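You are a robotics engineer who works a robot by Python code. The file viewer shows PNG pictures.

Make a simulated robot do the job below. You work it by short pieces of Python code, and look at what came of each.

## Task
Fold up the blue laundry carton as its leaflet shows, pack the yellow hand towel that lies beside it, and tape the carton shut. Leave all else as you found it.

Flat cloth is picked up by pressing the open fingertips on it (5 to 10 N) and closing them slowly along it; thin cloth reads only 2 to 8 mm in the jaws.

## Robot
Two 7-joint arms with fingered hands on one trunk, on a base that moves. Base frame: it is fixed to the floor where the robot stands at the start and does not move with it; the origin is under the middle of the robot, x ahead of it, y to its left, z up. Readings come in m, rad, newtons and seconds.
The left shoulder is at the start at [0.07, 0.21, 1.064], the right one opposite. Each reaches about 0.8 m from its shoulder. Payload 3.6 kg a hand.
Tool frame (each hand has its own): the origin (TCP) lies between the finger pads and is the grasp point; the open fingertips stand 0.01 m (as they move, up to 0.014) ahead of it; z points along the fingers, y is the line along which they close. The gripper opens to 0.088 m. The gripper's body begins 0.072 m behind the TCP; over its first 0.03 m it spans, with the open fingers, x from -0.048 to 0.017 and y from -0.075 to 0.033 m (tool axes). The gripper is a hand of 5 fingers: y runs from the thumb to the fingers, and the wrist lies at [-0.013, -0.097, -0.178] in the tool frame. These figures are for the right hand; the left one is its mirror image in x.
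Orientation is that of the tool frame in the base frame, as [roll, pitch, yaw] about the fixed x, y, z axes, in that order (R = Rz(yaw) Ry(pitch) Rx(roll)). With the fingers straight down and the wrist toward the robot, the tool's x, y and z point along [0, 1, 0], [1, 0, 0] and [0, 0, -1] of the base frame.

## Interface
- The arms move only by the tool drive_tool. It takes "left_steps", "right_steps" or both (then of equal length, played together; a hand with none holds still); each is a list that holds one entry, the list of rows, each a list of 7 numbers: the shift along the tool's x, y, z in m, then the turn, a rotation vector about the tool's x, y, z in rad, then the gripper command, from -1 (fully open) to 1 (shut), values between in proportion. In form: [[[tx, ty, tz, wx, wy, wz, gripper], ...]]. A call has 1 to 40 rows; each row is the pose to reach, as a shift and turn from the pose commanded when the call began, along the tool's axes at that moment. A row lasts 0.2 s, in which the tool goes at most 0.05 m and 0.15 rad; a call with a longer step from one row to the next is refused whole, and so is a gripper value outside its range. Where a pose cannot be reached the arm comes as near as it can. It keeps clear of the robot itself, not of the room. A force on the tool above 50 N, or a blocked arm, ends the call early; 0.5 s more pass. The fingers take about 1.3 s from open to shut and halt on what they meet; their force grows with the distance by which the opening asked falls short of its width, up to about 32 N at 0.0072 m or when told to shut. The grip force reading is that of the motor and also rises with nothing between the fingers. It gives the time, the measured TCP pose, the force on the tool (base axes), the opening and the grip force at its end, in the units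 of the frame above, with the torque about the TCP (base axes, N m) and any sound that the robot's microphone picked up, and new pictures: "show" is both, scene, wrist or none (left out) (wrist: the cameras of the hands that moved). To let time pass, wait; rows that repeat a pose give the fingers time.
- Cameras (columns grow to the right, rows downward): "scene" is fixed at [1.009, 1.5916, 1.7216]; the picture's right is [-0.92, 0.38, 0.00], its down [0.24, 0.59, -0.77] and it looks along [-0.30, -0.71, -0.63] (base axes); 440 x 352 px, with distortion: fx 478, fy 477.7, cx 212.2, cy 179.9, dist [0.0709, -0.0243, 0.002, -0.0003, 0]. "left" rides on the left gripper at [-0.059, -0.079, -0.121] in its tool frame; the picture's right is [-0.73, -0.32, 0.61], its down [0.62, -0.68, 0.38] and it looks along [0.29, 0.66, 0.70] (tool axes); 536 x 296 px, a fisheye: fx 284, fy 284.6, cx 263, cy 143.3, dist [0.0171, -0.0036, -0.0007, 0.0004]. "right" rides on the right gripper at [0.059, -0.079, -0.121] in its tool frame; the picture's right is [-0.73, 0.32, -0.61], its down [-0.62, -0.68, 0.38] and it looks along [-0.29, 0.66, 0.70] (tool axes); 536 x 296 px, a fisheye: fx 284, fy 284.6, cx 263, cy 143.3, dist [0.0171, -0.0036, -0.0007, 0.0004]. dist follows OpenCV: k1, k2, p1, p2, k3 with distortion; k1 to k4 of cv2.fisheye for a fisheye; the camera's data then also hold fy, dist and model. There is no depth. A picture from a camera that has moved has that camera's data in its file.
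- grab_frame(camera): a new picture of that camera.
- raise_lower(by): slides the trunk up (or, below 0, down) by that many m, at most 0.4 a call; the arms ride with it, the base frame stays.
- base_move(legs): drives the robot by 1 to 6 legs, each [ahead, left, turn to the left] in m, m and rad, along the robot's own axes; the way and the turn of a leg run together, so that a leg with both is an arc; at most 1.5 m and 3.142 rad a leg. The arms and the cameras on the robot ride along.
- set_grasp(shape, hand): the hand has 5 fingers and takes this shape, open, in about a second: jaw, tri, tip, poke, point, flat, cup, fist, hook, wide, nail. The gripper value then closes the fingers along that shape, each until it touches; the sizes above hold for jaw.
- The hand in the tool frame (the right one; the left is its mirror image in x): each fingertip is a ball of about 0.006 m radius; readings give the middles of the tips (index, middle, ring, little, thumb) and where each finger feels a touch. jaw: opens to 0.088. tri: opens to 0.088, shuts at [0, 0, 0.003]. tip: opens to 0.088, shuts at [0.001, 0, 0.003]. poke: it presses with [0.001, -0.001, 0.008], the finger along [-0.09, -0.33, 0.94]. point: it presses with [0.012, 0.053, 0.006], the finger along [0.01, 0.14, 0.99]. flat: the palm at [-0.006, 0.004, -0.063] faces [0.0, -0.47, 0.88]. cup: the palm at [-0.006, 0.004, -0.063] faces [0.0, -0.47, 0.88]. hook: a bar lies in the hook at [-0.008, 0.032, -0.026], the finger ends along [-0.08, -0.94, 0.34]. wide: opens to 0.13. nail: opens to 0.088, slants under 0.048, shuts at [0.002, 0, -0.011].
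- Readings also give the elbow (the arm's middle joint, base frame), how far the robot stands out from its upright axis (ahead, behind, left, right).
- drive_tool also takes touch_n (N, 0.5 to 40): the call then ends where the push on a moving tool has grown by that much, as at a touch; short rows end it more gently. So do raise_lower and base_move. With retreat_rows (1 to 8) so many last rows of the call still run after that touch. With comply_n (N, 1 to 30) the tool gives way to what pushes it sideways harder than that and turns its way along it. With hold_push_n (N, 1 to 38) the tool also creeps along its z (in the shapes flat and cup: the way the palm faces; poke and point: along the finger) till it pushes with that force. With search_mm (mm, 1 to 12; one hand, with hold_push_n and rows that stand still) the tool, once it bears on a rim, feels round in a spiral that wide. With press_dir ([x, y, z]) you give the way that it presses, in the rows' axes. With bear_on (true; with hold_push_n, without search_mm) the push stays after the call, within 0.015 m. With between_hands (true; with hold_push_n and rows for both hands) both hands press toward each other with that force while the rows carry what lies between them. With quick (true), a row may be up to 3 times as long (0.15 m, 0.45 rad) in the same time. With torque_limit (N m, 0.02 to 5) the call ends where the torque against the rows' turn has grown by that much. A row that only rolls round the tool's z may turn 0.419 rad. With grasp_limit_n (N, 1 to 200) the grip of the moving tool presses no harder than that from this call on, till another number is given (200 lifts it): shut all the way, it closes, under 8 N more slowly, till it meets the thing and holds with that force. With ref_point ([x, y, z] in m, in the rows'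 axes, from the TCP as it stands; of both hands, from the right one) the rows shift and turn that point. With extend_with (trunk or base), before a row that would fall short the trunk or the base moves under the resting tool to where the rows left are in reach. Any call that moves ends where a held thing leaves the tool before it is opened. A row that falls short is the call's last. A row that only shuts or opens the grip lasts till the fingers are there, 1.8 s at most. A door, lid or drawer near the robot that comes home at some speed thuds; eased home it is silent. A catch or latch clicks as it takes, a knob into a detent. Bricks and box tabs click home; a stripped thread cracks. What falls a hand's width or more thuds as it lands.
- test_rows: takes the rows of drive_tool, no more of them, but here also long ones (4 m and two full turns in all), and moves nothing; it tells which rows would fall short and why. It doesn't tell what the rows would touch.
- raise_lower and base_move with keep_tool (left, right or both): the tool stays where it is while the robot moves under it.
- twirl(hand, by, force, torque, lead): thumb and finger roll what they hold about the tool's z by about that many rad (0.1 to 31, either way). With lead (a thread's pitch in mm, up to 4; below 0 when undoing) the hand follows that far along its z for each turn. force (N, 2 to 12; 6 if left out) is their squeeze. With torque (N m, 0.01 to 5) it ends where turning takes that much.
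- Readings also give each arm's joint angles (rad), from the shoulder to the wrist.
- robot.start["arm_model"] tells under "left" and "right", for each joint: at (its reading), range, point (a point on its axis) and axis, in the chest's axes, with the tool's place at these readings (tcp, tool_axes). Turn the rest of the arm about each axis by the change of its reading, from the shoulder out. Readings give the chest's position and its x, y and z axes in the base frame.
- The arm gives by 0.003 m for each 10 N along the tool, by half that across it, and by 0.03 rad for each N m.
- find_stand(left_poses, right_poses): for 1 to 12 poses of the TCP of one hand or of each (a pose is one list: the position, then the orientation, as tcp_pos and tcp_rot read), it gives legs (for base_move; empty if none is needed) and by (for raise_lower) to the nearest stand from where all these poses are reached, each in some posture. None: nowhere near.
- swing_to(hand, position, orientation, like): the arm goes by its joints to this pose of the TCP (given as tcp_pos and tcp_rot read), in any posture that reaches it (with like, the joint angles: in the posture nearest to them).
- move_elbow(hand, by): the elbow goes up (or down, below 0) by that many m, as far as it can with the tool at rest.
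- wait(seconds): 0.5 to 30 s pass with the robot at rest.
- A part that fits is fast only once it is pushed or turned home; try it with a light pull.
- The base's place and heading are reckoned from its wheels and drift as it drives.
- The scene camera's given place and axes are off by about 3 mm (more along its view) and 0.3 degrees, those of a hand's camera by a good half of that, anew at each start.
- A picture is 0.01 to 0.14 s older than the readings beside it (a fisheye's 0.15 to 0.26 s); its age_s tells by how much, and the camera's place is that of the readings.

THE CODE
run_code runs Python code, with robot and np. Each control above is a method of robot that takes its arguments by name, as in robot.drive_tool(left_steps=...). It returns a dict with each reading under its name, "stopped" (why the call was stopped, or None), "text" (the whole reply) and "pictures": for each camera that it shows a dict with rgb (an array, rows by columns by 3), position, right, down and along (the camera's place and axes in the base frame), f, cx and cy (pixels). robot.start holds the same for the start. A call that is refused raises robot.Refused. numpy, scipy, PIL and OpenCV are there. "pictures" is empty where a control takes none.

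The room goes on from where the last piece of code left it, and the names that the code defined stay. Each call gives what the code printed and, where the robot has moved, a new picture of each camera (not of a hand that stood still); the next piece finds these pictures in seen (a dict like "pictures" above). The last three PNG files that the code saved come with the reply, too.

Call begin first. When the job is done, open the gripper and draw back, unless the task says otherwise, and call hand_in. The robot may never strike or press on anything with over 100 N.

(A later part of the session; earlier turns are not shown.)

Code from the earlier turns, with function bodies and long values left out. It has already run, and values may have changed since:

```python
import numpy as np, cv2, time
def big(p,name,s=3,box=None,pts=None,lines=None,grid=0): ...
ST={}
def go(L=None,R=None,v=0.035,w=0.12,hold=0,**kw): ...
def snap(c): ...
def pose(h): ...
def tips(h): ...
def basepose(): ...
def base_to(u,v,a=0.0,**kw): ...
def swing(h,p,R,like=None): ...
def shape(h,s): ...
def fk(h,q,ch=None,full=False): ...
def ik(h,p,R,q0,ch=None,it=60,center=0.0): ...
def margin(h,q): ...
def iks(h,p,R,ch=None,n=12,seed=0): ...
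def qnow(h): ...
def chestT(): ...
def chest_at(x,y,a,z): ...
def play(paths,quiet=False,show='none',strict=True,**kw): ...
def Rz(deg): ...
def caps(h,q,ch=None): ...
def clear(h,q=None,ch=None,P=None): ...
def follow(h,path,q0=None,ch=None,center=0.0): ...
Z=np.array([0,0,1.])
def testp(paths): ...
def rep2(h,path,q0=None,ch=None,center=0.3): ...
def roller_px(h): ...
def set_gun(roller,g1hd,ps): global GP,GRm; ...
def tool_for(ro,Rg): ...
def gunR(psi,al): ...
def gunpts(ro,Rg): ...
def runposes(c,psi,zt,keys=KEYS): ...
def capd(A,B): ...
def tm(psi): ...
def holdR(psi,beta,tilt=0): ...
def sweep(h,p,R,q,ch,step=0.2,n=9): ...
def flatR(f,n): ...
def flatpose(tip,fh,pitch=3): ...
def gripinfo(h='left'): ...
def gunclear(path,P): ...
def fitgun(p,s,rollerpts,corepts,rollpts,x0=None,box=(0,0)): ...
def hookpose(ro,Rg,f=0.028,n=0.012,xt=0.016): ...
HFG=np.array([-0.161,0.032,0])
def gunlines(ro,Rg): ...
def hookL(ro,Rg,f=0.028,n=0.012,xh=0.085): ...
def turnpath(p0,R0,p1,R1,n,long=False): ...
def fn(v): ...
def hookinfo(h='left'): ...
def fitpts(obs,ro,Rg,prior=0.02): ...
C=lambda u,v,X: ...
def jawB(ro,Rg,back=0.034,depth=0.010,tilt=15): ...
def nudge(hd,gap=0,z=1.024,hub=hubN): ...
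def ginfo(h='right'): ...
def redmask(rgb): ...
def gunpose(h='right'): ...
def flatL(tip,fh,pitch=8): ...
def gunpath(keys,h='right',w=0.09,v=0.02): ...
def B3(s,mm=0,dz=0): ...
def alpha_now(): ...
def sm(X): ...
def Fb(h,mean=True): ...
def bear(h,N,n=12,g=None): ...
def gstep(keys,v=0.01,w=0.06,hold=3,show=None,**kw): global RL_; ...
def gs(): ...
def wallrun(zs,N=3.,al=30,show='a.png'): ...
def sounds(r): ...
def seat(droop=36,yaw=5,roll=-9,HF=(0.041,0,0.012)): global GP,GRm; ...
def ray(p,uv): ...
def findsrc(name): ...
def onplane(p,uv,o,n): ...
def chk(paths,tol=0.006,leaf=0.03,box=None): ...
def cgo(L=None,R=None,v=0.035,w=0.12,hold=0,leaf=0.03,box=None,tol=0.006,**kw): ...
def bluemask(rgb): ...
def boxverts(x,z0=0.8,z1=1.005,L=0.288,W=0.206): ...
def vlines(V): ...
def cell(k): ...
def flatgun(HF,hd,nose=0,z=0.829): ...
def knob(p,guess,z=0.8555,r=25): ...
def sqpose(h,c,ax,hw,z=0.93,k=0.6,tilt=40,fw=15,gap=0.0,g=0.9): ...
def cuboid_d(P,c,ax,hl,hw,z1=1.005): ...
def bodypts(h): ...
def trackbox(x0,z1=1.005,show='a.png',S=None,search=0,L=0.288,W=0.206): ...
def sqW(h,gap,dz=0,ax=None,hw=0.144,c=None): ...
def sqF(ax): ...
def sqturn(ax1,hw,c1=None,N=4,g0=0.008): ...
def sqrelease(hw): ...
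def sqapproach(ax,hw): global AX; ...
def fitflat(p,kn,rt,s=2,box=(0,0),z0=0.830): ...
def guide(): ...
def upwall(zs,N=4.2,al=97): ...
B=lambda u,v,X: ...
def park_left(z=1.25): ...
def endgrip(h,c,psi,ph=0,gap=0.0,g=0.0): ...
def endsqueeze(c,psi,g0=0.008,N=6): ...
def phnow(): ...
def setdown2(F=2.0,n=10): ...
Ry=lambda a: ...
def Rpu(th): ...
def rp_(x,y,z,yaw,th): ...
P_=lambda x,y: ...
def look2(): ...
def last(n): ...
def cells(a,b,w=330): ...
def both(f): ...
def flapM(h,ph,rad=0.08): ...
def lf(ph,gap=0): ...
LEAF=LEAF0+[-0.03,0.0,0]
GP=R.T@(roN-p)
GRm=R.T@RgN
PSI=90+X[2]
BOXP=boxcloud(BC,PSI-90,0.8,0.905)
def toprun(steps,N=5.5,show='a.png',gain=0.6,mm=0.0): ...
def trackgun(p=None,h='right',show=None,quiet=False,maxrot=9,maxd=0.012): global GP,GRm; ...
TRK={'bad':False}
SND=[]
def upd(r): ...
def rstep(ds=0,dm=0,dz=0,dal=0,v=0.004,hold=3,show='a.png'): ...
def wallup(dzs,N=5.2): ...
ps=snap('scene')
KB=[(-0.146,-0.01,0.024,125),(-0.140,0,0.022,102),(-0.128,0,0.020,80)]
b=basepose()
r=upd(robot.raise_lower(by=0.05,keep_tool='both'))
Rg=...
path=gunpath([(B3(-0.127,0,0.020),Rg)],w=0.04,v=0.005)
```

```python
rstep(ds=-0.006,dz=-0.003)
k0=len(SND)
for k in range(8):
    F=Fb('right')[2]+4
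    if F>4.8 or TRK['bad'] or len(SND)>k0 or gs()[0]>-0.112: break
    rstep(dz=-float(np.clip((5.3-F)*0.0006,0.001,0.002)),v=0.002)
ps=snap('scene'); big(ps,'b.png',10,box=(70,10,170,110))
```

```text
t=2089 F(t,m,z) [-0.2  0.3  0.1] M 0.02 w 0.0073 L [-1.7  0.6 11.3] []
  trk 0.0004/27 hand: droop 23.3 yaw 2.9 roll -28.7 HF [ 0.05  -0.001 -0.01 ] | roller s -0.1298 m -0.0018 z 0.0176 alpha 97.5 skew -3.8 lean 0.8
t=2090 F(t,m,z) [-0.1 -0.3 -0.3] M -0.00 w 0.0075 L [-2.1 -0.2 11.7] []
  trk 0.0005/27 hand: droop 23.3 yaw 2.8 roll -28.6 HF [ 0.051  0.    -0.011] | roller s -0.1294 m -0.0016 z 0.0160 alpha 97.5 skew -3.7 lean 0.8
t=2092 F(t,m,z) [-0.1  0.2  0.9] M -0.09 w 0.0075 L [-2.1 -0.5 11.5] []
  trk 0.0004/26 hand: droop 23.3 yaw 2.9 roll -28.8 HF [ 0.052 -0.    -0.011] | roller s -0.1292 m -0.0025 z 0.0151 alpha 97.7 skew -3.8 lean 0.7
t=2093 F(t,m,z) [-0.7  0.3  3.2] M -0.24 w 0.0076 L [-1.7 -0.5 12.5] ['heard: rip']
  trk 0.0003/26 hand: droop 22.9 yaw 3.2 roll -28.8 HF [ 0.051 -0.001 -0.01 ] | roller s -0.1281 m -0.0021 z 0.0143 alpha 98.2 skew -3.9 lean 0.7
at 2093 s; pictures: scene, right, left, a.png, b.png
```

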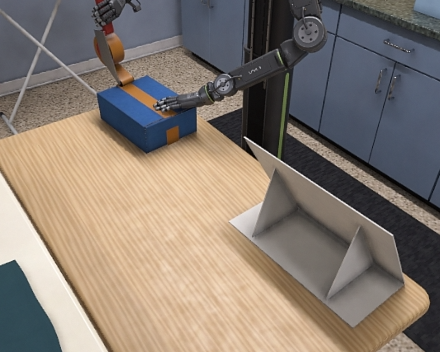

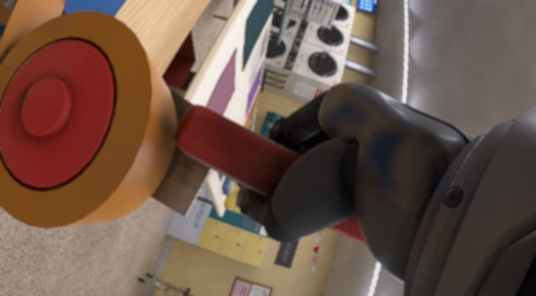

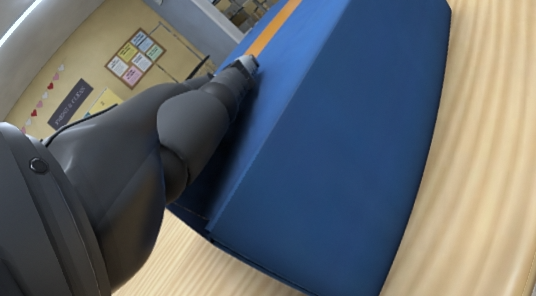

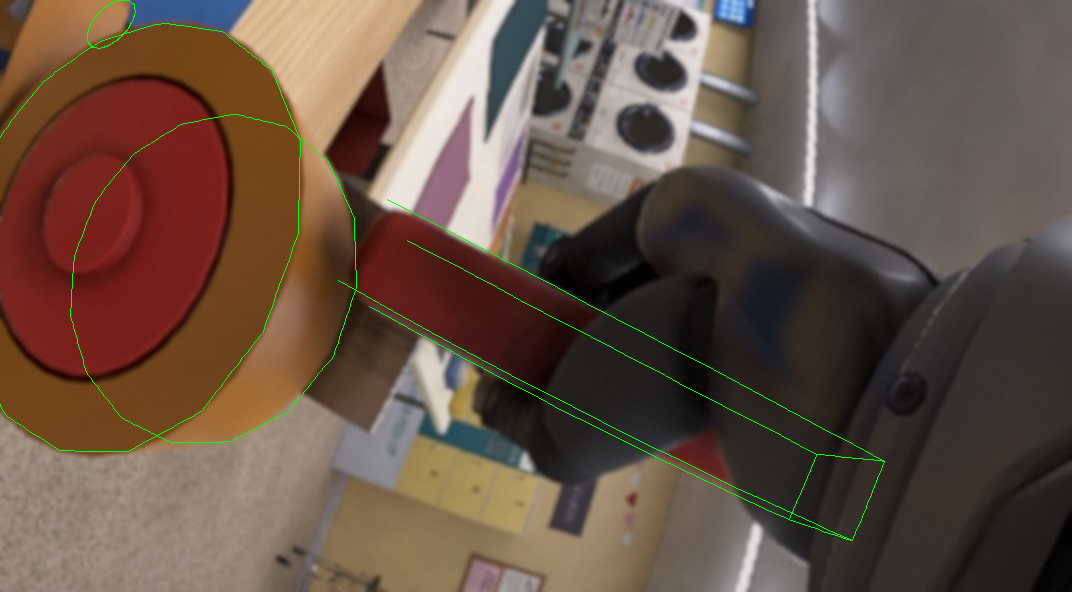

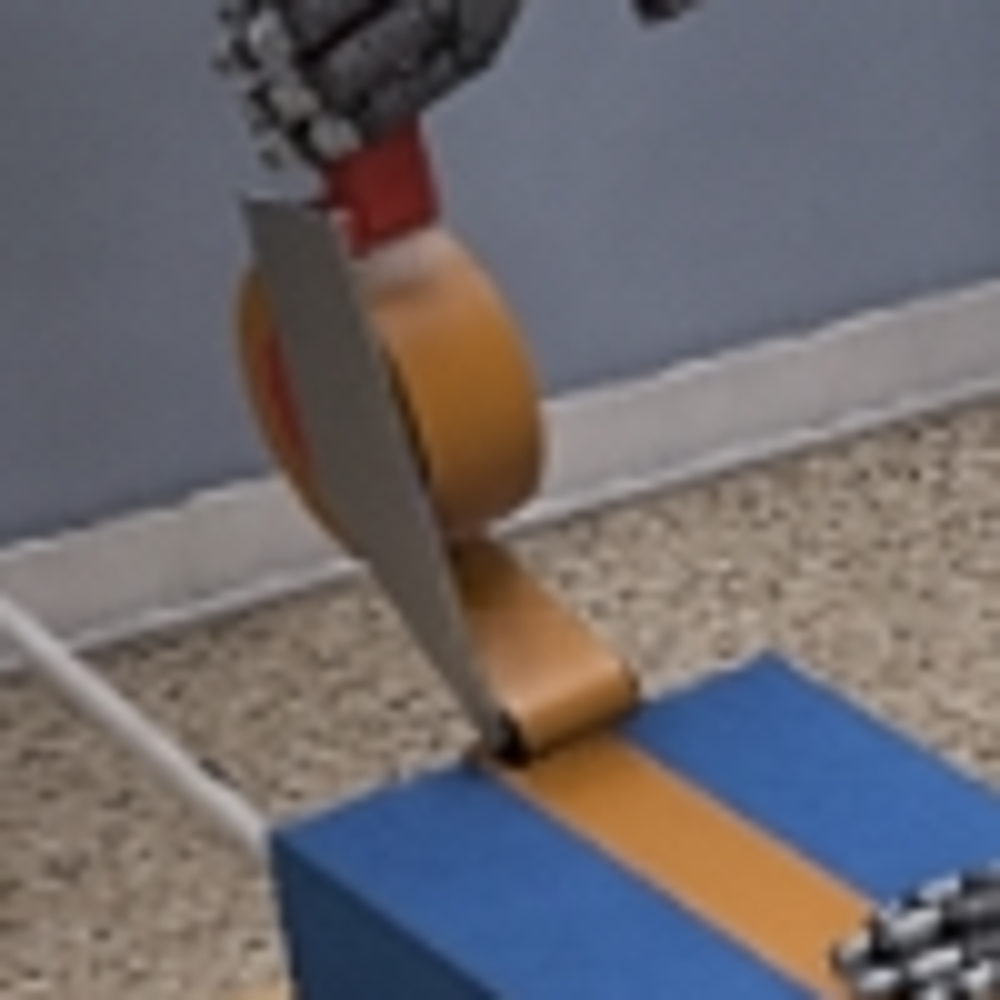

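```python
for k in range(6):
    p,R=pose('right'); t,m=tm(PSI); F=Fb('right')[2]+4; dz=float(np.clip((F-4.6)*0.0005,-0.0012,0.0012))
    if not testp({'right':[(p+0.010*t+dz*Z,R,1)]}): break
    rstep(ds=0.010,dz=dz,v=0.004)
    if TRK['bad'] or (GP+GRm@HFG)[0]>0.056: break
print(qnow('right').round(2))
```

```text
1 rows: every row is in reach
t=2095 F(t,m,z) [-0.6  0.   4.9] M -0.26 w 0.0076 L [-0.6 -1.5 11.9] []
  trk 0.0004/25 hand: droop 22.1 yaw 4.0 roll -28.6 HF [ 0.051 -0.    -0.012] | roller s -0.1144 m -0.0051 z 0.0146 alpha 99.2 skew -3.7 lean 1.2
1 rows: every row is in reach
t=2096 F(t,m,z) [-0.3  0.   2.6] M -0.12 w 0.0077 L [-1.3 -0.2 12.7] ['heard: rip']
  trk 0.0004/25 hand: droop 22.2 yaw 5.1 roll -28.8 HF [ 0.051  0.001 -0.012] | roller s -0.1013 m -0.0031 z 0.0144 alpha 100.0 skew -3.9 lean 0.6
1 rows: every row is in reach
t=2098 F(t,m,z) [ 0.  -0.1  2.6] M -0.16 w 0.0077 L [-1.1 -0.6 12.4] []
  trk 0.0004/25 hand: droop 22.2 yaw 5.3 roll -28.5 HF [ 0.051  0.001 -0.013] | roller s -0.0910 m -0.0031 z 0.0143 alpha 100.1 skew -3.6 lean 0.5
1 rows: right hand would fall short: row 1 (row 1: joint 5 at its end (1 is at the shoulder); short by 0.004 m and 0.0 rad; another posture of the arm reaches the last pose; with extend_with the robot looks for a place from which the rows are in reach)
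right fingertips at the last pose, as now bent (base frame): [[0.71, 0.036, 1.105], [0.712, 0.028, 1.118], [0.718, 0.027, 1.131], [0.716, 0.029, 1.146], [0.709, 0.027, 1.109]]
[ 1.58  0.71 -2.24  2.12  2.85  1.06 -2.33]
at 2098 s; pictures: scene, right, a.png
```

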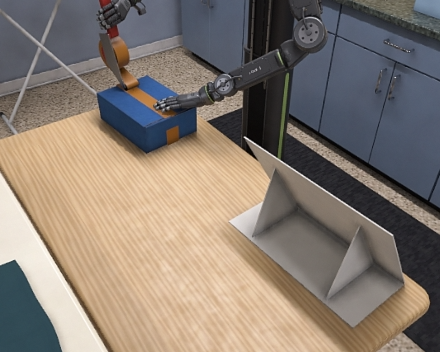

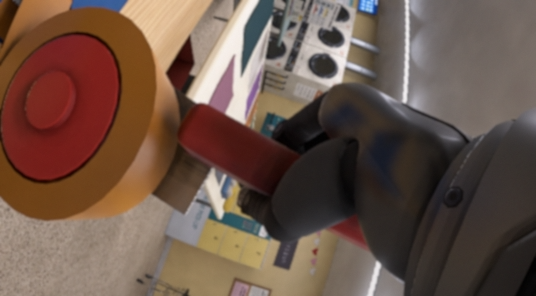

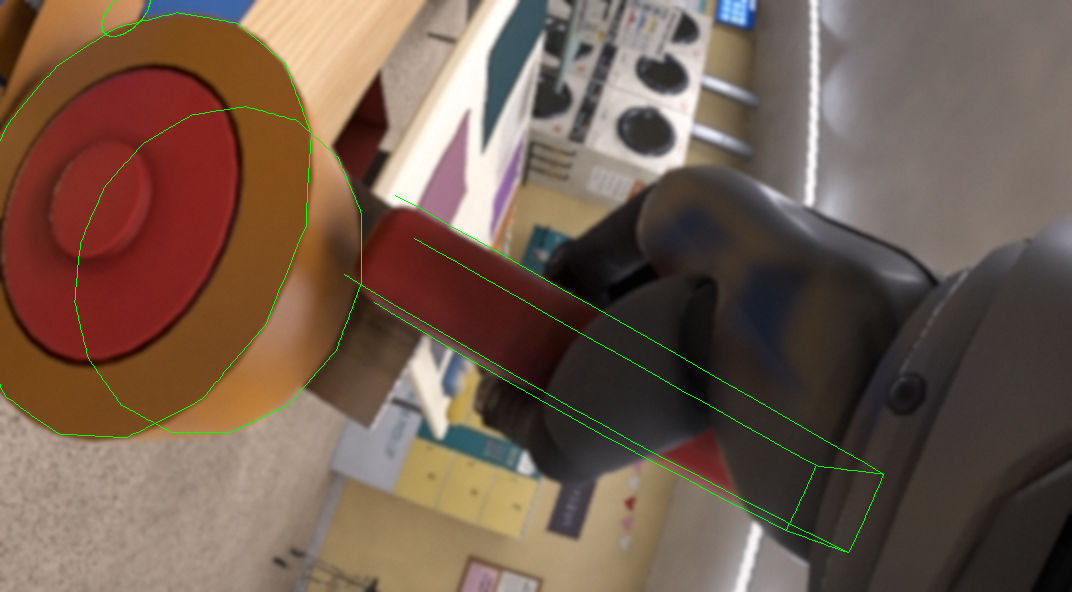

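```python
rstep(dz=0.005,dal=3)
k0=len(SND)
for ds,dz,dal in [(0.008,0.002,12),(0.010,0.0,12),(0.010,0.0,10),(0.010,0.0,8)]:
    rstep(ds=ds,dz=dz,dal=dal,v=0.004); o,R=gunpose(); G=gunpts(o,R); print('    gun-box',gunclear([(*pose('right'),1)],BOXP))
    if len(SND)>k0 or TRK['bad'] or (GP+GRm@HFG)[0]>0.057: break
ps=snap('scene'); big(ps,'b.png',10,box=(70,10,170,110)); print(qnow('right').round(2))
```

```text
t=2099 F(t,m,z) [-0.1  0.1  0.1] M 0.03 w 0.0076 L [-1.4 -0.8 11.8] []
  trk 0.0005/25 hand: droop 23.1 yaw 4.9 roll -28.4 HF [ 0.051  0.001 -0.014] | roller s -0.0942 m 0.0008 z 0.0180 alpha 102.1 skew -3.4 lean -0.5
t=2103 F(t,m,z) [ 0.   0.  -0.3] M 0.08 w 0.0070 L [-0.4 -1.  11.2] []
  trk 0.0005/26 hand: droop 22.4 yaw 3.9 roll -28.6 HF [ 0.05   0.002 -0.012] | roller s -0.0862 m -0.0019 z 0.0185 alpha 113.4 skew -3.7 lean -0.3
    gun-box 0.013
t=2105 F(t,m,z) [-0.3  0.2  0. ] M 0.15 w 0.0069 L [-0.1 -1.3 12.4] []
  trk 0.0004/26 hand: droop 22.7 yaw 3.7 roll -28.2 HF [ 0.05   0.001 -0.011] | roller s -0.0788 m -0.0037 z 0.0161 alpha 125.2 skew -3.7 lean -0.6
    gun-box 0.01
t=2107 F(t,m,z) [-0.6  0.   0.9] M 0.10 w 0.0068 L [-0.8 -0.2 12.5] []
  trk 0.0004/27 hand: droop 22.2 yaw 3.1 roll -27.7 HF [ 0.051  0.001 -0.011] | roller s -0.0674 m -0.0023 z 0.0154 alpha 135.0 skew -3.2 lean -0.7
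    gun-box 0.007
t=2110 F(t,m,z) [-15.8   0.   17.4] M -0.02 w 0.0068 L [ 3.2  0.2 13.2] []
  trk 0.0004/24 hand: droop 22.6 yaw 3.4 roll -28.0 HF [ 0.05  -0.001 -0.012] | roller s -0.0649 m -0.0025 z 0.0239 alpha 143.4 skew -2.9 lean -1.7
    gun-box 0.009
[ 1.04  0.94 -1.97  1.66  1.73  0.84 -0.95]
at 2109 s; pictures: scene, right, a.png, b.png
```

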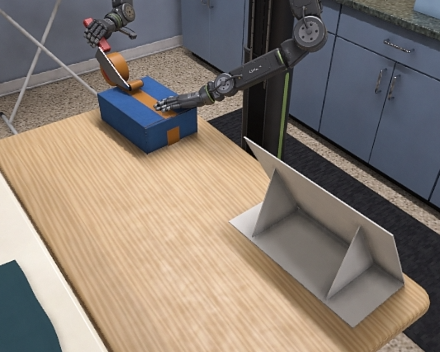

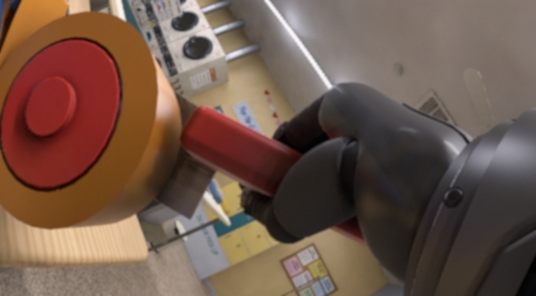

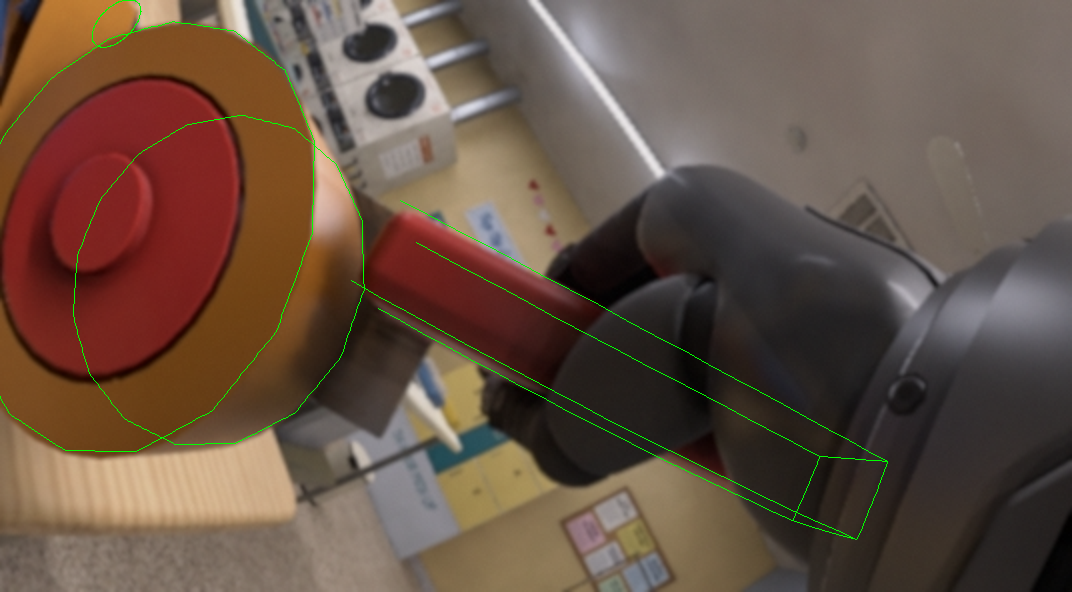

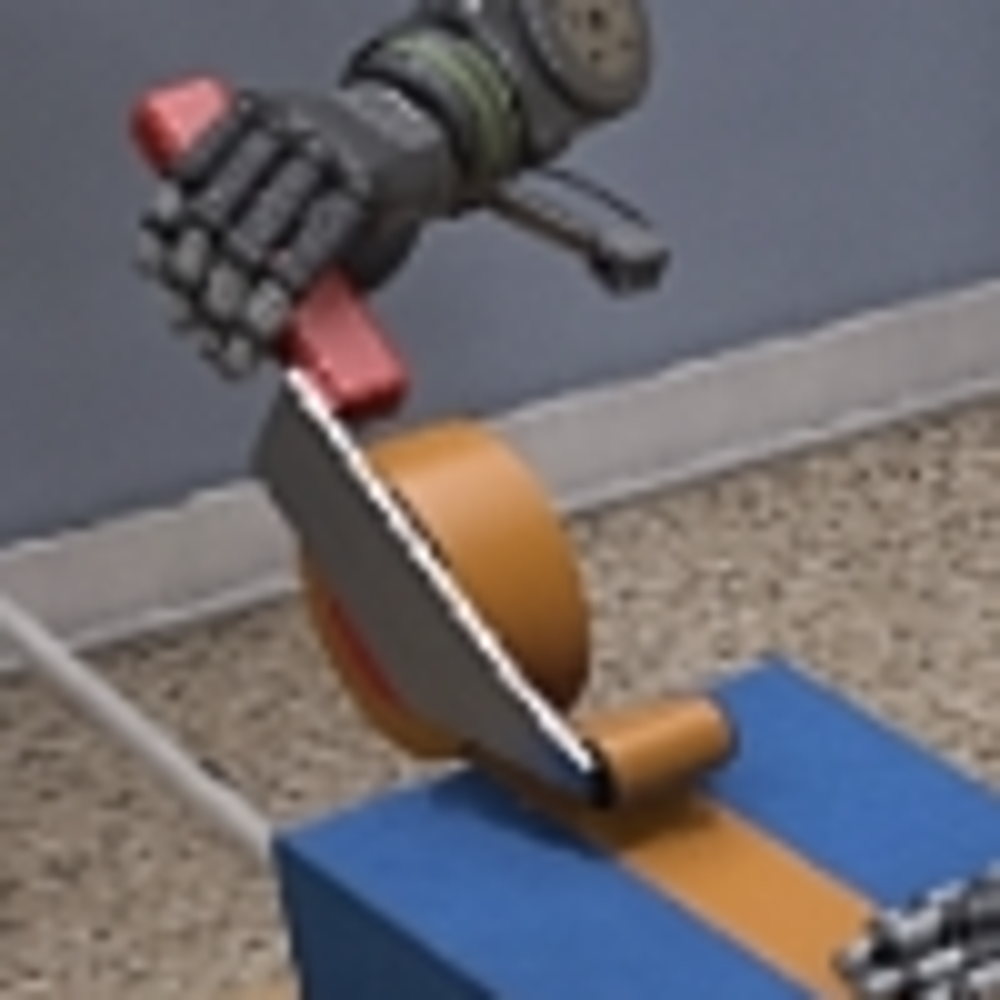

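```python
k0=len(SND)
rstep(ds=-0.008,dz=0.008,dal=-6)
for ds,dz,dal in [(0.0,0.012,0),(0.005,0.012,0),(0.005,0.012,-3),(0.005,0.015,-3),(0.005,0.015,-3),(0.005,0.02,-3)]:
    if len(SND)>k0 or TRK['bad'] or (GP+GRm@HFG)[0]>0.057: break
    rstep(ds=ds,dz=dz,dal=dal,v=0.005)
ps=snap('scene'); big(ps,'b.png',10,box=(70,10,170,110)); print(qnow('right').round(2))
```

```text
t=2111 F(t,m,z) [ 0.  -0.1  0. ] M 0.22 w 0.0068 L [ 2.6 -0.8 10.4] []
  trk 0.0004/26 hand: droop 22.2 yaw 2.9 roll -27.7 HF [ 0.05   0.001 -0.012] | roller s -0.0658 m -0.0045 z 0.0253 alpha 136.8 skew -3.3 lean -0.7
t=2113 F(t,m,z) [0.1 0.1 0. ] M 0.24 w 0.0068 L [ 1.9 -0.2 12.3] []
  trk 0.0004/25 hand: droop 22.0 yaw 2.7 roll -27.8 HF [ 0.051  0.    -0.012] | roller s -0.0659 m -0.0041 z 0.0364 alpha 136.8 skew -3.6 lean -0.6
t=2115 F(t,m,z) [ 0.2  0.1 -0.2] M 0.25 w 0.0068 L [ 2.2 -0.2 12.6] []
  trk 0.0004/25 hand: droop 21.9 yaw 2.6 roll -27.6 HF [ 0.052  0.001 -0.011] | roller s -0.0602 m -0.0045 z 0.0469 alpha 136.7 skew -3.5 lean -0.3
t=2117 F(t,m,z) [ 0.2 -0.1 -0.4] M 0.23 w 0.0068 L [ 2.2 -0.3 12.5] []
  trk 0.0004/25 hand: droop 22.0 yaw 2.4 roll -27.3 HF [ 0.05   0.001 -0.014] | roller s -0.0568 m -0.0069 z 0.0602 alpha 133.3 skew -3.5 lean 0.2
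t=2119 F(t,m,z) [ 0.   0.  -0.3] M 0.16 w 0.0068 L [ 1.7 -0.  12.6] []
  trk 0.0005/25 hand: droop 21.8 yaw 2.5 roll -27.3 HF [ 0.051  0.001 -0.013] | roller s -0.0506 m -0.0062 z 0.0745 alpha 130.4 skew -3.3 lean 0.7
t=2121 F(t,m,z) [ 0.3 -0.1  0. ] M 0.20 w 0.0068 L [ 1.9 -1.  13.1] ['heard: snap']
  trk 0.0003/26 hand: droop 21.9 yaw 2.9 roll -27.5 HF [ 0.05  -0.    -0.011] | roller s -0.0472 m -0.0047 z 0.0902 alpha 128.1 skew -3.6 lean 0.3
[ 1.34  1.03 -1.97  2.09  2.41  0.74 -1.78]
at 2121 s; pictures: scene, right, left, a.png, b.png
```

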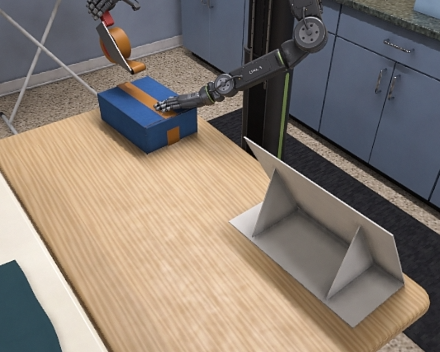

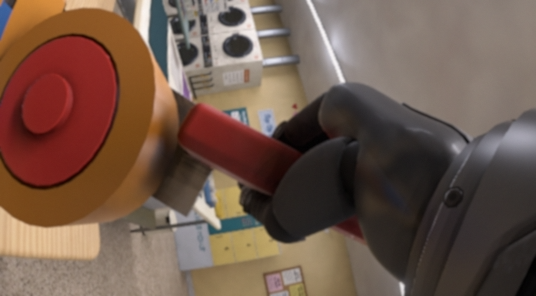

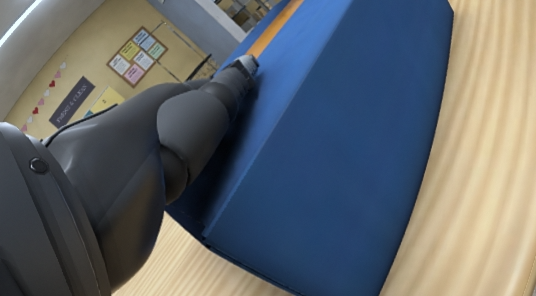

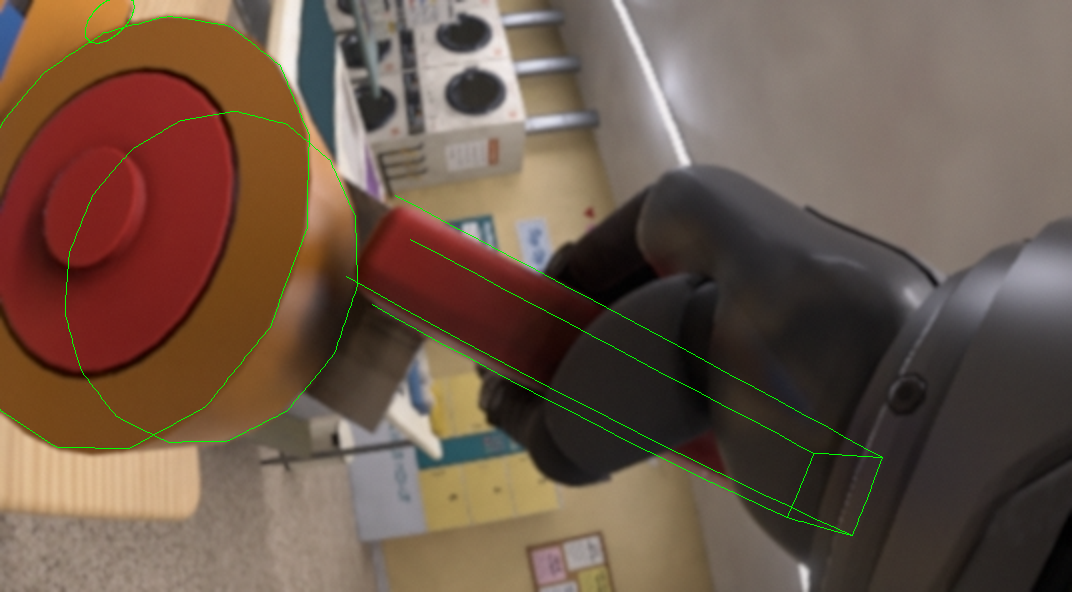

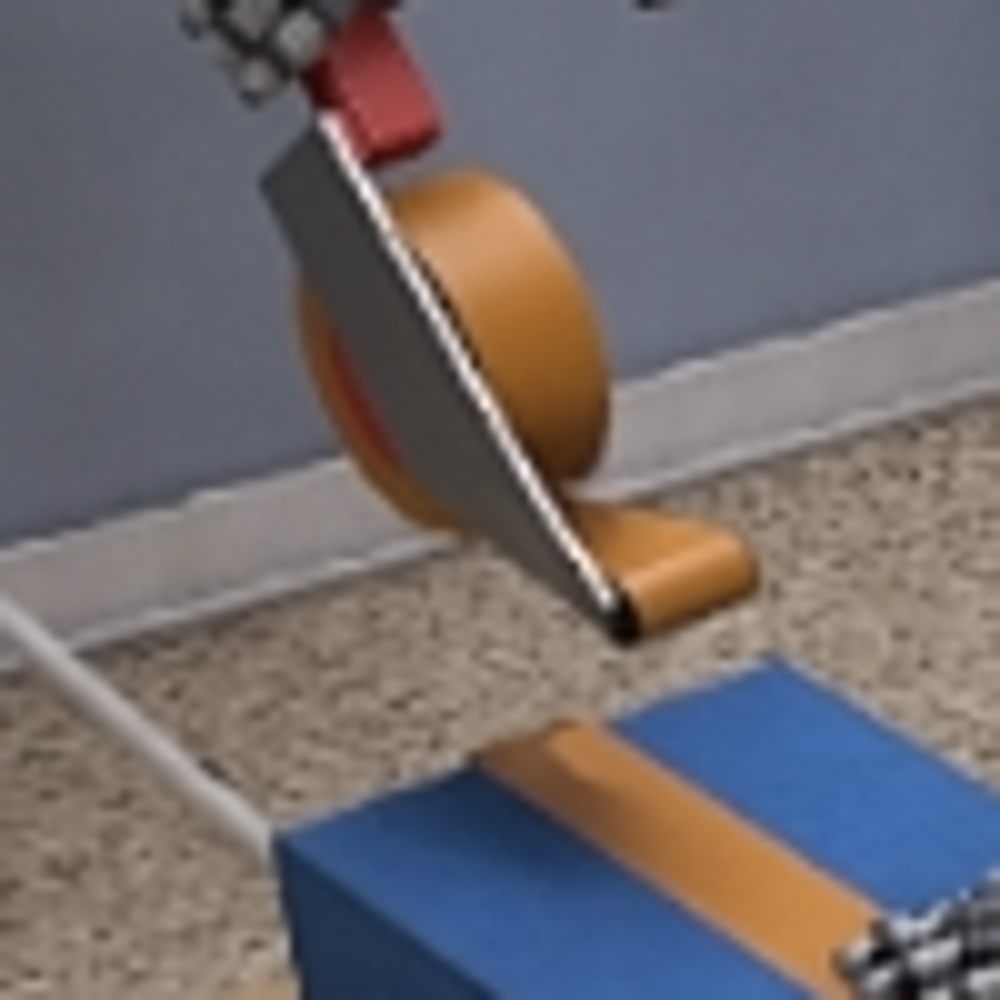

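```python
p,R=pose('left'); go(L=[(p+0.03*Z,R,-1)],v=0.008,quiet=True)
park_left(1.25); shape('left','jaw'); trackgun()
ch=chest_at(0.18,0.53,0,1.36)
for hd in (45,55,70,85,100,120):
    roF,RgF=flatgun([0.80,0.42],hd,12,0.86); pT,RT_=tool_for(roF,RgF); Q=iks('right',pT,RT_,ch,n=6)
    print(hd,[(round(margin('right',q),2),q.round(1).tolist(),float(clear('right',q,ch)),float(clear('right',q,ch,BOXP))) for q in Q[:2]])
print(qnow('right').round(2))
```

```text
left err 0.000 0.000 marg 0.36 leaf 0.304 box 0.019 qend [ 0.26  1.4  -0.39  2.15  0.35 -0.24  1.04]
12 rows: every row is in reach
  trk 0.0004/26 hand: droop 22.2 yaw 2.8 roll -27.3 HF [ 0.051  0.    -0.013] | roller s -0.0459 m -0.0047 z 0.0902 alpha 127.8 skew -3.3 lean 0.4
45 [(0.51, [1.1, 0.4, -1.8, 1.0, -2.0, 0.9, -1.4], 0.154, 0.152), (0.3, [0.9, 0.4, -1.2, 1.0, 0.8, -1.1, 1.6], 0.154, 0.152)]
55 [(0.55, [1.1, 0.4, -1.7, 0.9, -1.9, 0.9, -1.6], 0.157, 0.149), (0.49, [1.0, 0.4, -1.6, 0.9, 1.1, -0.9, 1.5], 0.157, 0.149)]
70 [(0.57, [1.1, 0.3, -1.7, 0.8, -1.8, 0.8, -2.1], 0.162, 0.149), (0.52, [1.0, 0.3, -1.5, 0.8, 1.2, -0.9, 1.0], 0.162, 0.148)]
85 [(0.47, [1.0, 0.2, -1.3, 0.5, 1.2, -0.9, 0.5], 0.167, 0.153), (0.4, [1.1, 0.2, -1.6, 0.5, -1.6, 0.9, -2.6], 0.167, 0.153)]
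100 []
120 []
[ 1.34  1.03 -1.97  2.1   2.41  0.74 -1.78]
at 2127 s; pictures: scene, left
```

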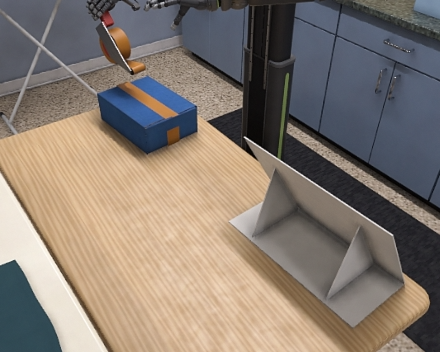

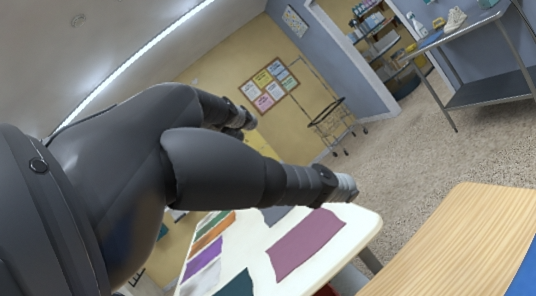

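```python
q0=qnow('right'); best=[]
for ro in ([0.78,0.0,1.02],[0.80,-0.06,1.02],[0.74,0.02,1.02]):
  for psi,al in ((85,110),(75,115),(100,110),(65,120)):
    pT,RT_=tool_for(np.array(ro),gunR(psi,al))
    for seed in ([1.3,1.0,-1.6,1.9,0.8,-0.5,0.0],[1.3,1.0,-1.9,1.9,1.5,-0.5,-0.8]):
        q,e,a=ik('right',pT,RT_,np.array(seed),None,60,0.2)
        if e>0.002 or q[5]>-0.1: continue
        F=[fk('right',x) for x in np.linspace(q0,q,13)]; G=[(p+R@GP,R@GRm) for p,R in F]
        tilt=max(np.degrees(np.arccos(-Rg[2,0])) for _,Rg in G); low=min(gunpts(*g)[:,2].min() for g in G)
        dl=min(capd(caps('left',qnow('left')),caps('right',x)) for x in np.linspace(q0,q,7))
        best.append((np.abs(q-q0).max(),ro,psi,al,q)); print(ro,psi,al,q.round(2),'tilt %.0f low %.3f lean %.0f left %.2f marg %.2f'%(tilt,low,max(abs(np.degrees(np.arcsin(Rg[2,2]))) for _,Rg in G),dl,margin('right',q)))
```

```text
[0.78, 0.0, 1.02] 85 110 [ 1.07  0.63 -1.28  1.88 -0.05 -1.01  0.29] tilt 43 low 0.947 lean 15 left 0.25 marg 0.40
[0.78, 0.0, 1.02] 85 110 [ 1.08  0.63 -1.29  1.88 -0.05 -1.01  0.29] tilt 43 low 0.946 lean 16 left 0.25 marg 0.40
[0.78, 0.0, 1.02] 75 115 [ 0.78  0.54 -1.02  1.95 -0.24 -1.17  0.23] tilt 43 low 0.943 lean 13 left 0.23 marg 0.24
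[0.78, 0.0, 1.02] 75 115 [ 0.8   0.55 -1.04  1.95 -0.23 -1.18  0.25] tilt 43 low 0.941 lean 14 left 0.23 marg 0.24
[0.78, 0.0, 1.02] 100 110 [ 1.13  0.68 -1.3   1.74  0.14 -0.59  0.12] tilt 42 low 0.982 lean 7 left 0.25 marg 0.78
[0.78, 0.0, 1.02] 100 110 [ 1.1   0.68 -1.26  1.74  0.16 -0.6   0.08] tilt 42 low 0.983 lean 7 left 0.25 marg 0.78
[0.78, 0.0, 1.02] 65 120 [ 0.39  0.23 -0.63  2.01 -0.55 -1.16 -0.02] tilt 42 low 0.983 lean 10 left 0.16 marg 0.25
[0.78, 0.0, 1.02] 65 120 [ 0.39  0.23 -0.63  2.01 -0.55 -1.16 -0.02] tilt 42 low 0.983 lean 10 left 0.16 marg 0.25
[0.8, -0.06, 1.02] 85 110 [ 1.08  0.77 -1.27  1.84  0.   -0.84  0.28] tilt 43 low 0.959 lean 13 left 0.27 marg 0.57
[0.8, -0.06, 1.02] 85 110 [ 1.08  0.77 -1.27  1.84  0.   -0.84  0.28] tilt 43 low 0.959 lean 13 left 0.27 marg 0.57
[0.8, -0.06, 1.02] 75 115 [ 0.96  0.76 -1.2   1.93 -0.14 -1.04  0.43] tilt 44 low 0.940 lean 17 left 0.27 marg 0.37
[0.8, -0.06, 1.02] 75 115 [ 0.98  0.77 -1.22  1.93 -0.14 -1.05  0.44] tilt 44 low 0.940 lean 18 left 0.27 marg 0.37
[0.8, -0.06, 1.02] 100 110 [ 1.15  0.79 -1.31  1.66  0.26 -0.42  0.04] tilt 42 low 0.983 lean 8 left 0.28 marg 0.85
[0.8, -0.06, 1.02] 100 110 [ 1.11  0.78 -1.25  1.66  0.3  -0.43 -0.03] tilt 42 low 0.983 lean 8 left 0.28 marg 0.85
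[0.8, -0.06, 1.02] 65 120 [ 0.59  0.59 -0.82  2.   -0.35 -1.18  0.28] tilt 43 low 0.950 lean 10 left 0.24 marg 0.24
[0.8, -0.06, 1.02] 65 120 [ 0.61  0.61 -0.85  2.   -0.35 -1.18  0.31] tilt 43 low 0.947 lean 12 left 0.24 marg 0.23
[0.74, 0.02, 1.02] 85 110 [ 1.    0.61 -1.27  2.01 -0.11 -1.15  0.27] tilt 43 low 0.938 lean 18 left 0.24 marg 0.27
[0.74, 0.02, 1.02] 85 110 [ 1.02  0.61 -1.28  2.01 -0.1  -1.15  0.28] tilt 43 low 0.938 lean 18 left 0.24 marg 0.27
[0.74, 0.02, 1.02] 75 115 [ 0.53  0.38 -0.81  2.07 -0.36 -1.22 -0.02] tilt 42 low 0.962 lean 7 left 0.18 marg 0.20
[0.74, 0.02, 1.02] 75 115 [ 0.55  0.4  -0.83  2.07 -0.36 -1.23  0.01] tilt 42 low 0.957 lean 6 left 0.19 marg 0.19
[0.74, 0.02, 1.02] 100 110 [ 1.09  0.69 -1.31  1.9   0.06 -0.73  0.18] tilt 43 low 0.971 lean 9 left 0.24 marg 0.62
[0.74, 0.02, 1.02] 100 110 [ 1.06  0.69 -1.28  1.9   0.07 -0.73  0.15] tilt 43 low 0.972 lean 9 left 0.24 marg 0.62
[0.74, 0.02, 1.02] 65 120 [ 0.22  0.07 -0.58  2.11 -0.67 -1.13 -0.17] tilt 42 low 0.983 lean 13 left 0.12 marg 0.28
[0.74, 0.02, 1.02] 65 120 [ 0.22  0.08 -0.58  2.11 -0.67 -1.14 -0.17] tilt 42 low 0.983 lean 13 left 0.12 marg 0.28
at 2127 s; pictures: none, as the robot has not moved
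```

```python
rstep(ds=0.02,dm=0.03,dz=0.04,v=0.012)
pT,RT_=tool_for(np.array([0.78,0.0,1.05]),gunR(100,110)); q,e,a=ik('right',pT,RT_,np.array([1.13,0.68,-1.3,1.74,0.14,-0.59,0.12]),None,60,0.1); print(q.round(2),e)
swing('right',pT,RT_,like=q); trackgun(show='a.png'); ginfo()
```

```text
t=2130 F(t,m,z) [ 0.   0.  -0.2] M 0.19 w 0.0067 L [ 0.1 -0.1  0. ] []
  trk 0.0004/25 hand: droop 22.1 yaw 3.2 roll -26.7 HF [ 0.05   0.002 -0.012] | roller s -0.0244 m 0.0258 z 0.1314 alpha 128.2 skew -2.8 lean 0.6
[ 1.18  0.7  -1.29  1.78  0.25 -0.63  0.05] 3.886069982278089e-06
Traceback (most recent call last):
  File "code378", line 3, in <module>
    swing('right',pT,RT_,like=q); trackgun(show='a.png'); ginfo()
    ~~~~~^^^^^^^^^^^^^^^^^^^^^^^
Refused: it found no way there; nothing moved
at 2130 s; pictures: scene, right, left, a.png
```

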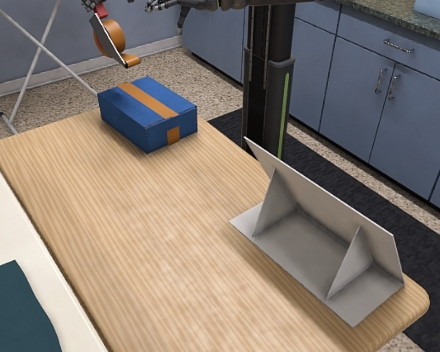

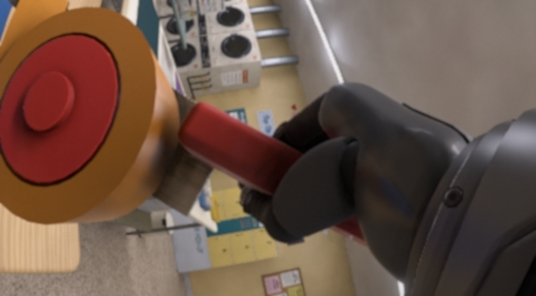

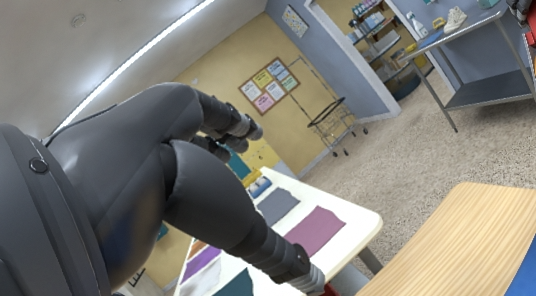

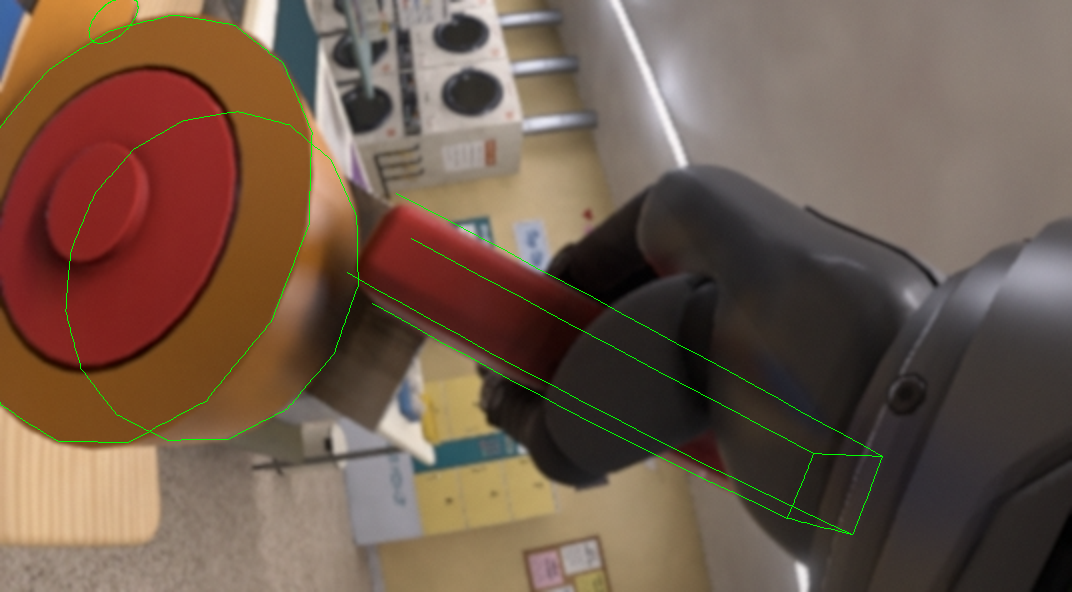

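```python
q0=qnow('right'); print(q0.round(2),pose('left')[0],pose('right')[0])
for u in (0.25,0.5,0.75,1.0):
    qq=q0+(q-q0)*u; p_,R_=fk('right',qq); G=gunpts(p_+R_@GP,R_@GRm); print(u,qq.round(2),p_.round(3),'low %.3f'%G[:,2].min())
    try:
        swing('right',p_,R_,like=qq); trackgun()
    except robot.Refused as e:
        print('refused',e); break
    if TRK['bad']: break
```

```text
[ 1.47  0.96 -1.96  2.08  2.61  0.72 -1.87] [0.6995 0.2446 1.2516] [ 0.7307 -0.1523  1.1679]
0.25 [ 1.4   0.9  -1.8   2.01  2.02  0.39 -1.39] [ 0.714 -0.058  1.217] low 1.077
t=2131.3
  R p=[ 0.7148 -0.0582  1.2179] y=[-0.05  0.79  0.62] z=[ 0.8   0.4  -0.45] F=[ 0.7 -0.1 -3.3] w=0.0070 gf=32.3 q=[ 1.4  0.9 -1.8  2.   2.   0.4 -1.4]
  right_touch: [[0.0069, 0.0149, -0.0195], -, -, [-0.0422, 0.0116, -0.0403], [0.0004, -0.0028, -0.0068]]
  trk 0.0005/24 hand: droop 22.4 yaw 3.8 roll -27.5 HF [ 0.052 -0.    -0.015] | roller s 0.0574 m -0.0368 z 0.1906 alpha 132.1 skew -27.1 lean -9.1
0.5 [ 1.33  0.83 -1.63  1.93  1.43  0.05 -0.91] [ 0.703 -0.025  1.206] low 1.054
t=2132.7
  R p=[ 0.7017 -0.0247  1.2059] y=[-0.24  0.84  0.49] z=[ 0.7   0.5  -0.52] F=[-0.9  0.5 -4.4] w=0.0070 gf=32.3 q=[ 1.4  0.8 -1.8  1.9  1.4  0.2 -0.8]
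  right_touch: [[0.0073, 0.0148, -0.0197], -, -, [-0.0422, 0.0121, -0.0396], [0.0007, -0.0213, -0.044]]
  trk 0.0004/25 hand: droop 22.4 yaw 4.0 roll -27.7 HF [ 0.051  0.001 -0.015] | roller s 0.0480 m -0.0754 z 0.1613 alpha 120.4 skew -41.1 lean -4.0
0.75 [ 1.26  0.77 -1.46  1.85  0.84 -0.29 -0.43] [ 0.748 -0.045  1.199] low 1.027
t=2133.9
  R p=[ 0.7463 -0.0441  1.1997] y=[-0.1   0.96  0.28] z=[ 0.76  0.25 -0.6 ] F=[-0.7 -0.8 -3.4] w=0.0069 gf=31.5 q=[ 1.3  0.8 -1.5  1.9  0.9 -0.3 -0.4]
  right_touch: [[0.0071, 0.0145, -0.0195], -, -, [-0.0423, 0.0121, -0.0399], [0.0007, -0.0211, -0.0434]]
  trk 0.0004/24 hand: droop 22.0 yaw 3.4 roll -27.4 HF [ 0.05   0.001 -0.013] | roller s 0.0068 m -0.0174 z 0.1325 alpha 109.1 skew -31.9 lean 5.0
1.0 [ 1.18  0.7  -1.29  1.78  0.25 -0.63  0.05] [ 0.826 -0.107  1.225] low 1.044
t=2135.3
  R p=[ 0.8252 -0.1072  1.2254] y=[0.29 0.92 0.25] z=[ 0.85 -0.13 -0.5 ] F=[ 0.6  0.2 -4.5] w=0.0064 gf=31.9 q=[ 1.1  0.7 -1.2  1.8  0.3 -0.6 -0. ]
  right_touch: [[0.0066, 0.0145, -0.0198], -, -, [-0.0418, 0.0122, -0.039], [0.0011, -0.0214, -0.0434]]
  trk 0.0005/24 hand: droop 20.7 yaw 3.3 roll -27.9 HF [ 0.051  0.004 -0.013] | roller s -0.0345 m 0.1156 z 0.1467 alpha 110.4 skew -7.4 lean 0.9
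at 2135 s; pictures: scene, right
```

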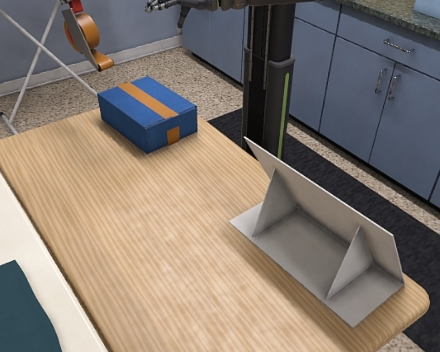

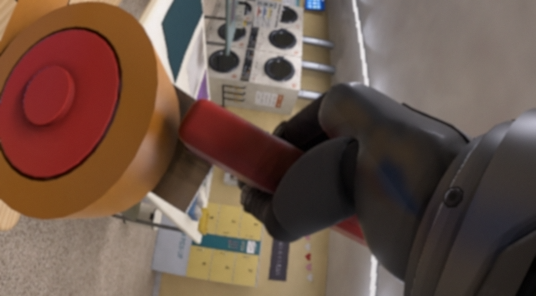

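```python
for yb in (0.2,0.3,0.40):
    ch=chest_at(0.18,yb,0,chestT()[0][2]); print(yb,clear('left',None,ch),clear('right',None,ch))
base_to(0.18,0.40,0); trackgun(); print(gunpose()[0],gunclear([(*pose('right'),1)],LEAF))
base_to(0.18,0.53,0,keep_tool='right'); trackgun(); print(gunpose()[0],clear('left'),clear('right'))
ro,Rg=gunpose(); roF,RgF=flatgun([0.805,0.415],55,14,0.87)
path=gunpath([(np.array([0.86,0.42,0.96]),Rg),(roF,RgF)]); print(len(path),gunclear(path,BOXP),gunclear(path,LEAF),min(gunpts(p+R@GP,R@GRm)[:,2].min() for p,R,_ in path)); o=rep2('right',path); testp({'right':path})
```

```text
0.2 0.221 0.471
0.3 0.212 0.387
0.4 0.213 0.313
t=2138.3
  L p=[0.739  0.6695 1.2525] y=[ 0.68 -0.29  0.68] z=[ 0.61 -0.3  -0.74] F=[ 0.1 -0.1  0.3] w=0.0845 gf=0.1 q=[ 0.5  1.4 -0.6  2.1  0.4 -0.2  1. ]
  R p=[0.8683 0.3196 1.2257] y=[0.29 0.92 0.25] z=[ 0.85 -0.13 -0.5 ] F=[ 1.2 -0.6 -4.6] w=0.0063 gf=31.5 q=[ 1.1  0.7 -1.2  1.8  0.3 -0.6 -0. ]
  right_touch: [[0.007, 0.0164, -0.0201], -, -, [-0.0429, 0.0116, -0.04], [0.0008, -0.0215, -0.044]]
base [0.181  0.3966 0.012 ]
  trk 0.0004/24 hand: droop 21.8 yaw 4.3 roll -26.5 HF [ 0.051  0.001 -0.015] | roller s 0.3879 m 0.1912 z 0.1477 alpha 111.1 skew -6.2 lean 0.0
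[0.818  0.4275 1.0527] 0.185
t=2142.2
  L p=[0.7418 0.7993 1.252 ] y=[ 0.67 -0.29  0.68] z=[ 0.61 -0.31 -0.73] F=[ 0.  -0.3  0.4] w=0.0845 gf=0.0 q=[ 0.4  1.4 -0.6  2.1  0.4 -0.2  1.1]
  R p=[0.8677 0.323  1.2252] y=[0.29 0.92 0.25] z=[ 0.85 -0.12 -0.51] F=[-0.  -0.9 -4.6] w=0.0063 gf=31.5 q=[ 1.2  1.  -1.3  1.7  0.6 -0.3 -0.2]
  right_touch: [[0.0079, 0.0156, -0.0198], -, -, [-0.0429, 0.0118, -0.0402], [0.001, -0.0203, -0.0437]]
base [ 0.1809  0.5335 -0.002 ]
  trk 0.0004/24 hand: droop 21.3 yaw 3.7 roll -26.7 HF [ 0.051  0.001 -0.016] | roller s 0.3900 m 0.1878 z 0.1475 alpha 110.7 skew -6.5 lean 0.7
[0.8144 0.4294 1.0525] 0.199 0.311
32 0.115 0.101 0.8408911282117206
right err 0.000 0.000 marg 0.40 leaf 0.158 box 0.124 qend [ 0.98  0.42 -1.47  1.02  0.98 -1.02  1.48]
32 rows: every row is in reach
at 2142 s; pictures: scene, right, left
```

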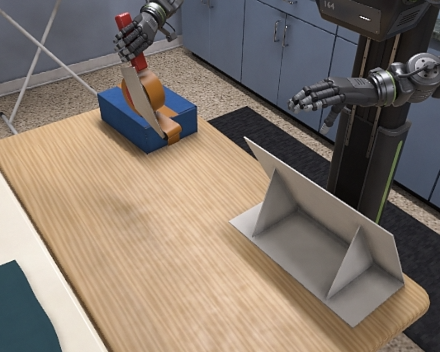

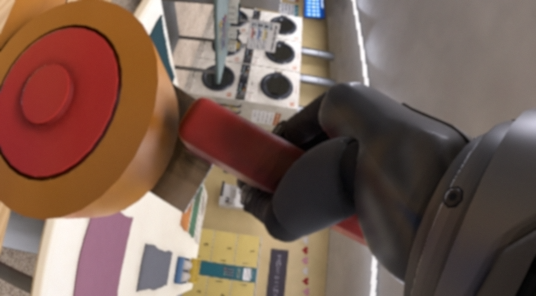

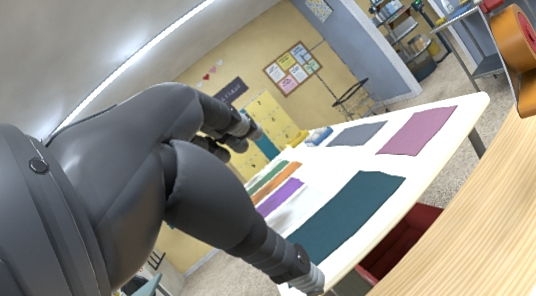

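```python
for a in range(0,len(path),7):
    play({'right':path[a:a+7]},quiet=True); o,R=trackgun(show='a.png'); print('   low %.3f'%gunpts(o,R)[:,2].min(),ST['right_width'],R[2].round(2))
    if TRK['bad'] or (GP+GRm@HFG)[0]>0.062 or gunpts(o,R)[:,2].min()<0.812: break
ginfo(); print(tips('right').round(3))
```

```text
trk 0.0003/24 hand: droop 20.9 yaw 3.0 roll -26.3 HF [ 0.051 -0.    -0.015] | roller s 0.3778 m 0.2346 z 0.0505 alpha 113.0 skew -2.7 lean 3.5
   low 0.946 0.0063 [-0.92 -0.39  0.06]
  trk 0.0003/23 hand: droop 21.7 yaw 3.5 roll -27.5 HF [ 0.053  0.001 -0.016] | roller s 0.4127 m 0.2548 z 0.0270 alpha 133.4 skew 19.0 lean 20.9
   low 0.910 0.0064 [-0.73 -0.59  0.36]
  trk 0.0003/24 hand: droop 22.4 yaw 4.0 roll -27.1 HF [ 0.051  0.    -0.014] | roller s 0.4363 m 0.2746 z -0.0000 alpha 149.0 skew 30.7 lean 43.1
   low 0.869 0.0064 [-0.51 -0.53  0.68]
  trk 0.0003/25 hand: droop 22.2 yaw 3.9 roll -27.1 HF [ 0.049  0.002 -0.015] | roller s 0.4650 m 0.2928 z -0.0270 alpha 159.2 skew 22.8 lean 66.8
   low 0.846 0.007 [-0.32 -0.23  0.92]
  trk 0.0004/24 hand: droop 22.0 yaw 4.0 roll -27.3 HF [ 0.051  0.003 -0.014] | roller s 0.4764 m 0.3044 z -0.0413 alpha 161.4 skew 11.4 lean 75.4
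   low 0.835 0.007 [-0.25 -0.01  0.97]
 w 0.0070 gf 32.0 F [-0.3  0.5 -3.7] M [-0.31  0.2   0.  ] 
  touch [[0.0076, 0.0159, -0.0204], None, None, [-0.0413, 0.0115, -0.0414], [0.0011, -0.0207, -0.0453]] 
  tips [[0.0037, 0.0045, 0.0019], [-0.008, -0.0027, -0.002], [-0.0228, -0.0018, -0.0028], [-0.0377, 0.0024, -0.0102], [0.0009, -0.0016, -0.0029]]
[[0.774 0.385 0.884]
 [0.762 0.379 0.889]
 [0.753 0.367 0.887]
 [0.748 0.351 0.89 ]
 [0.769 0.384 0.89 ]]
at 2153 s; pictures: scene, right, a.png
```

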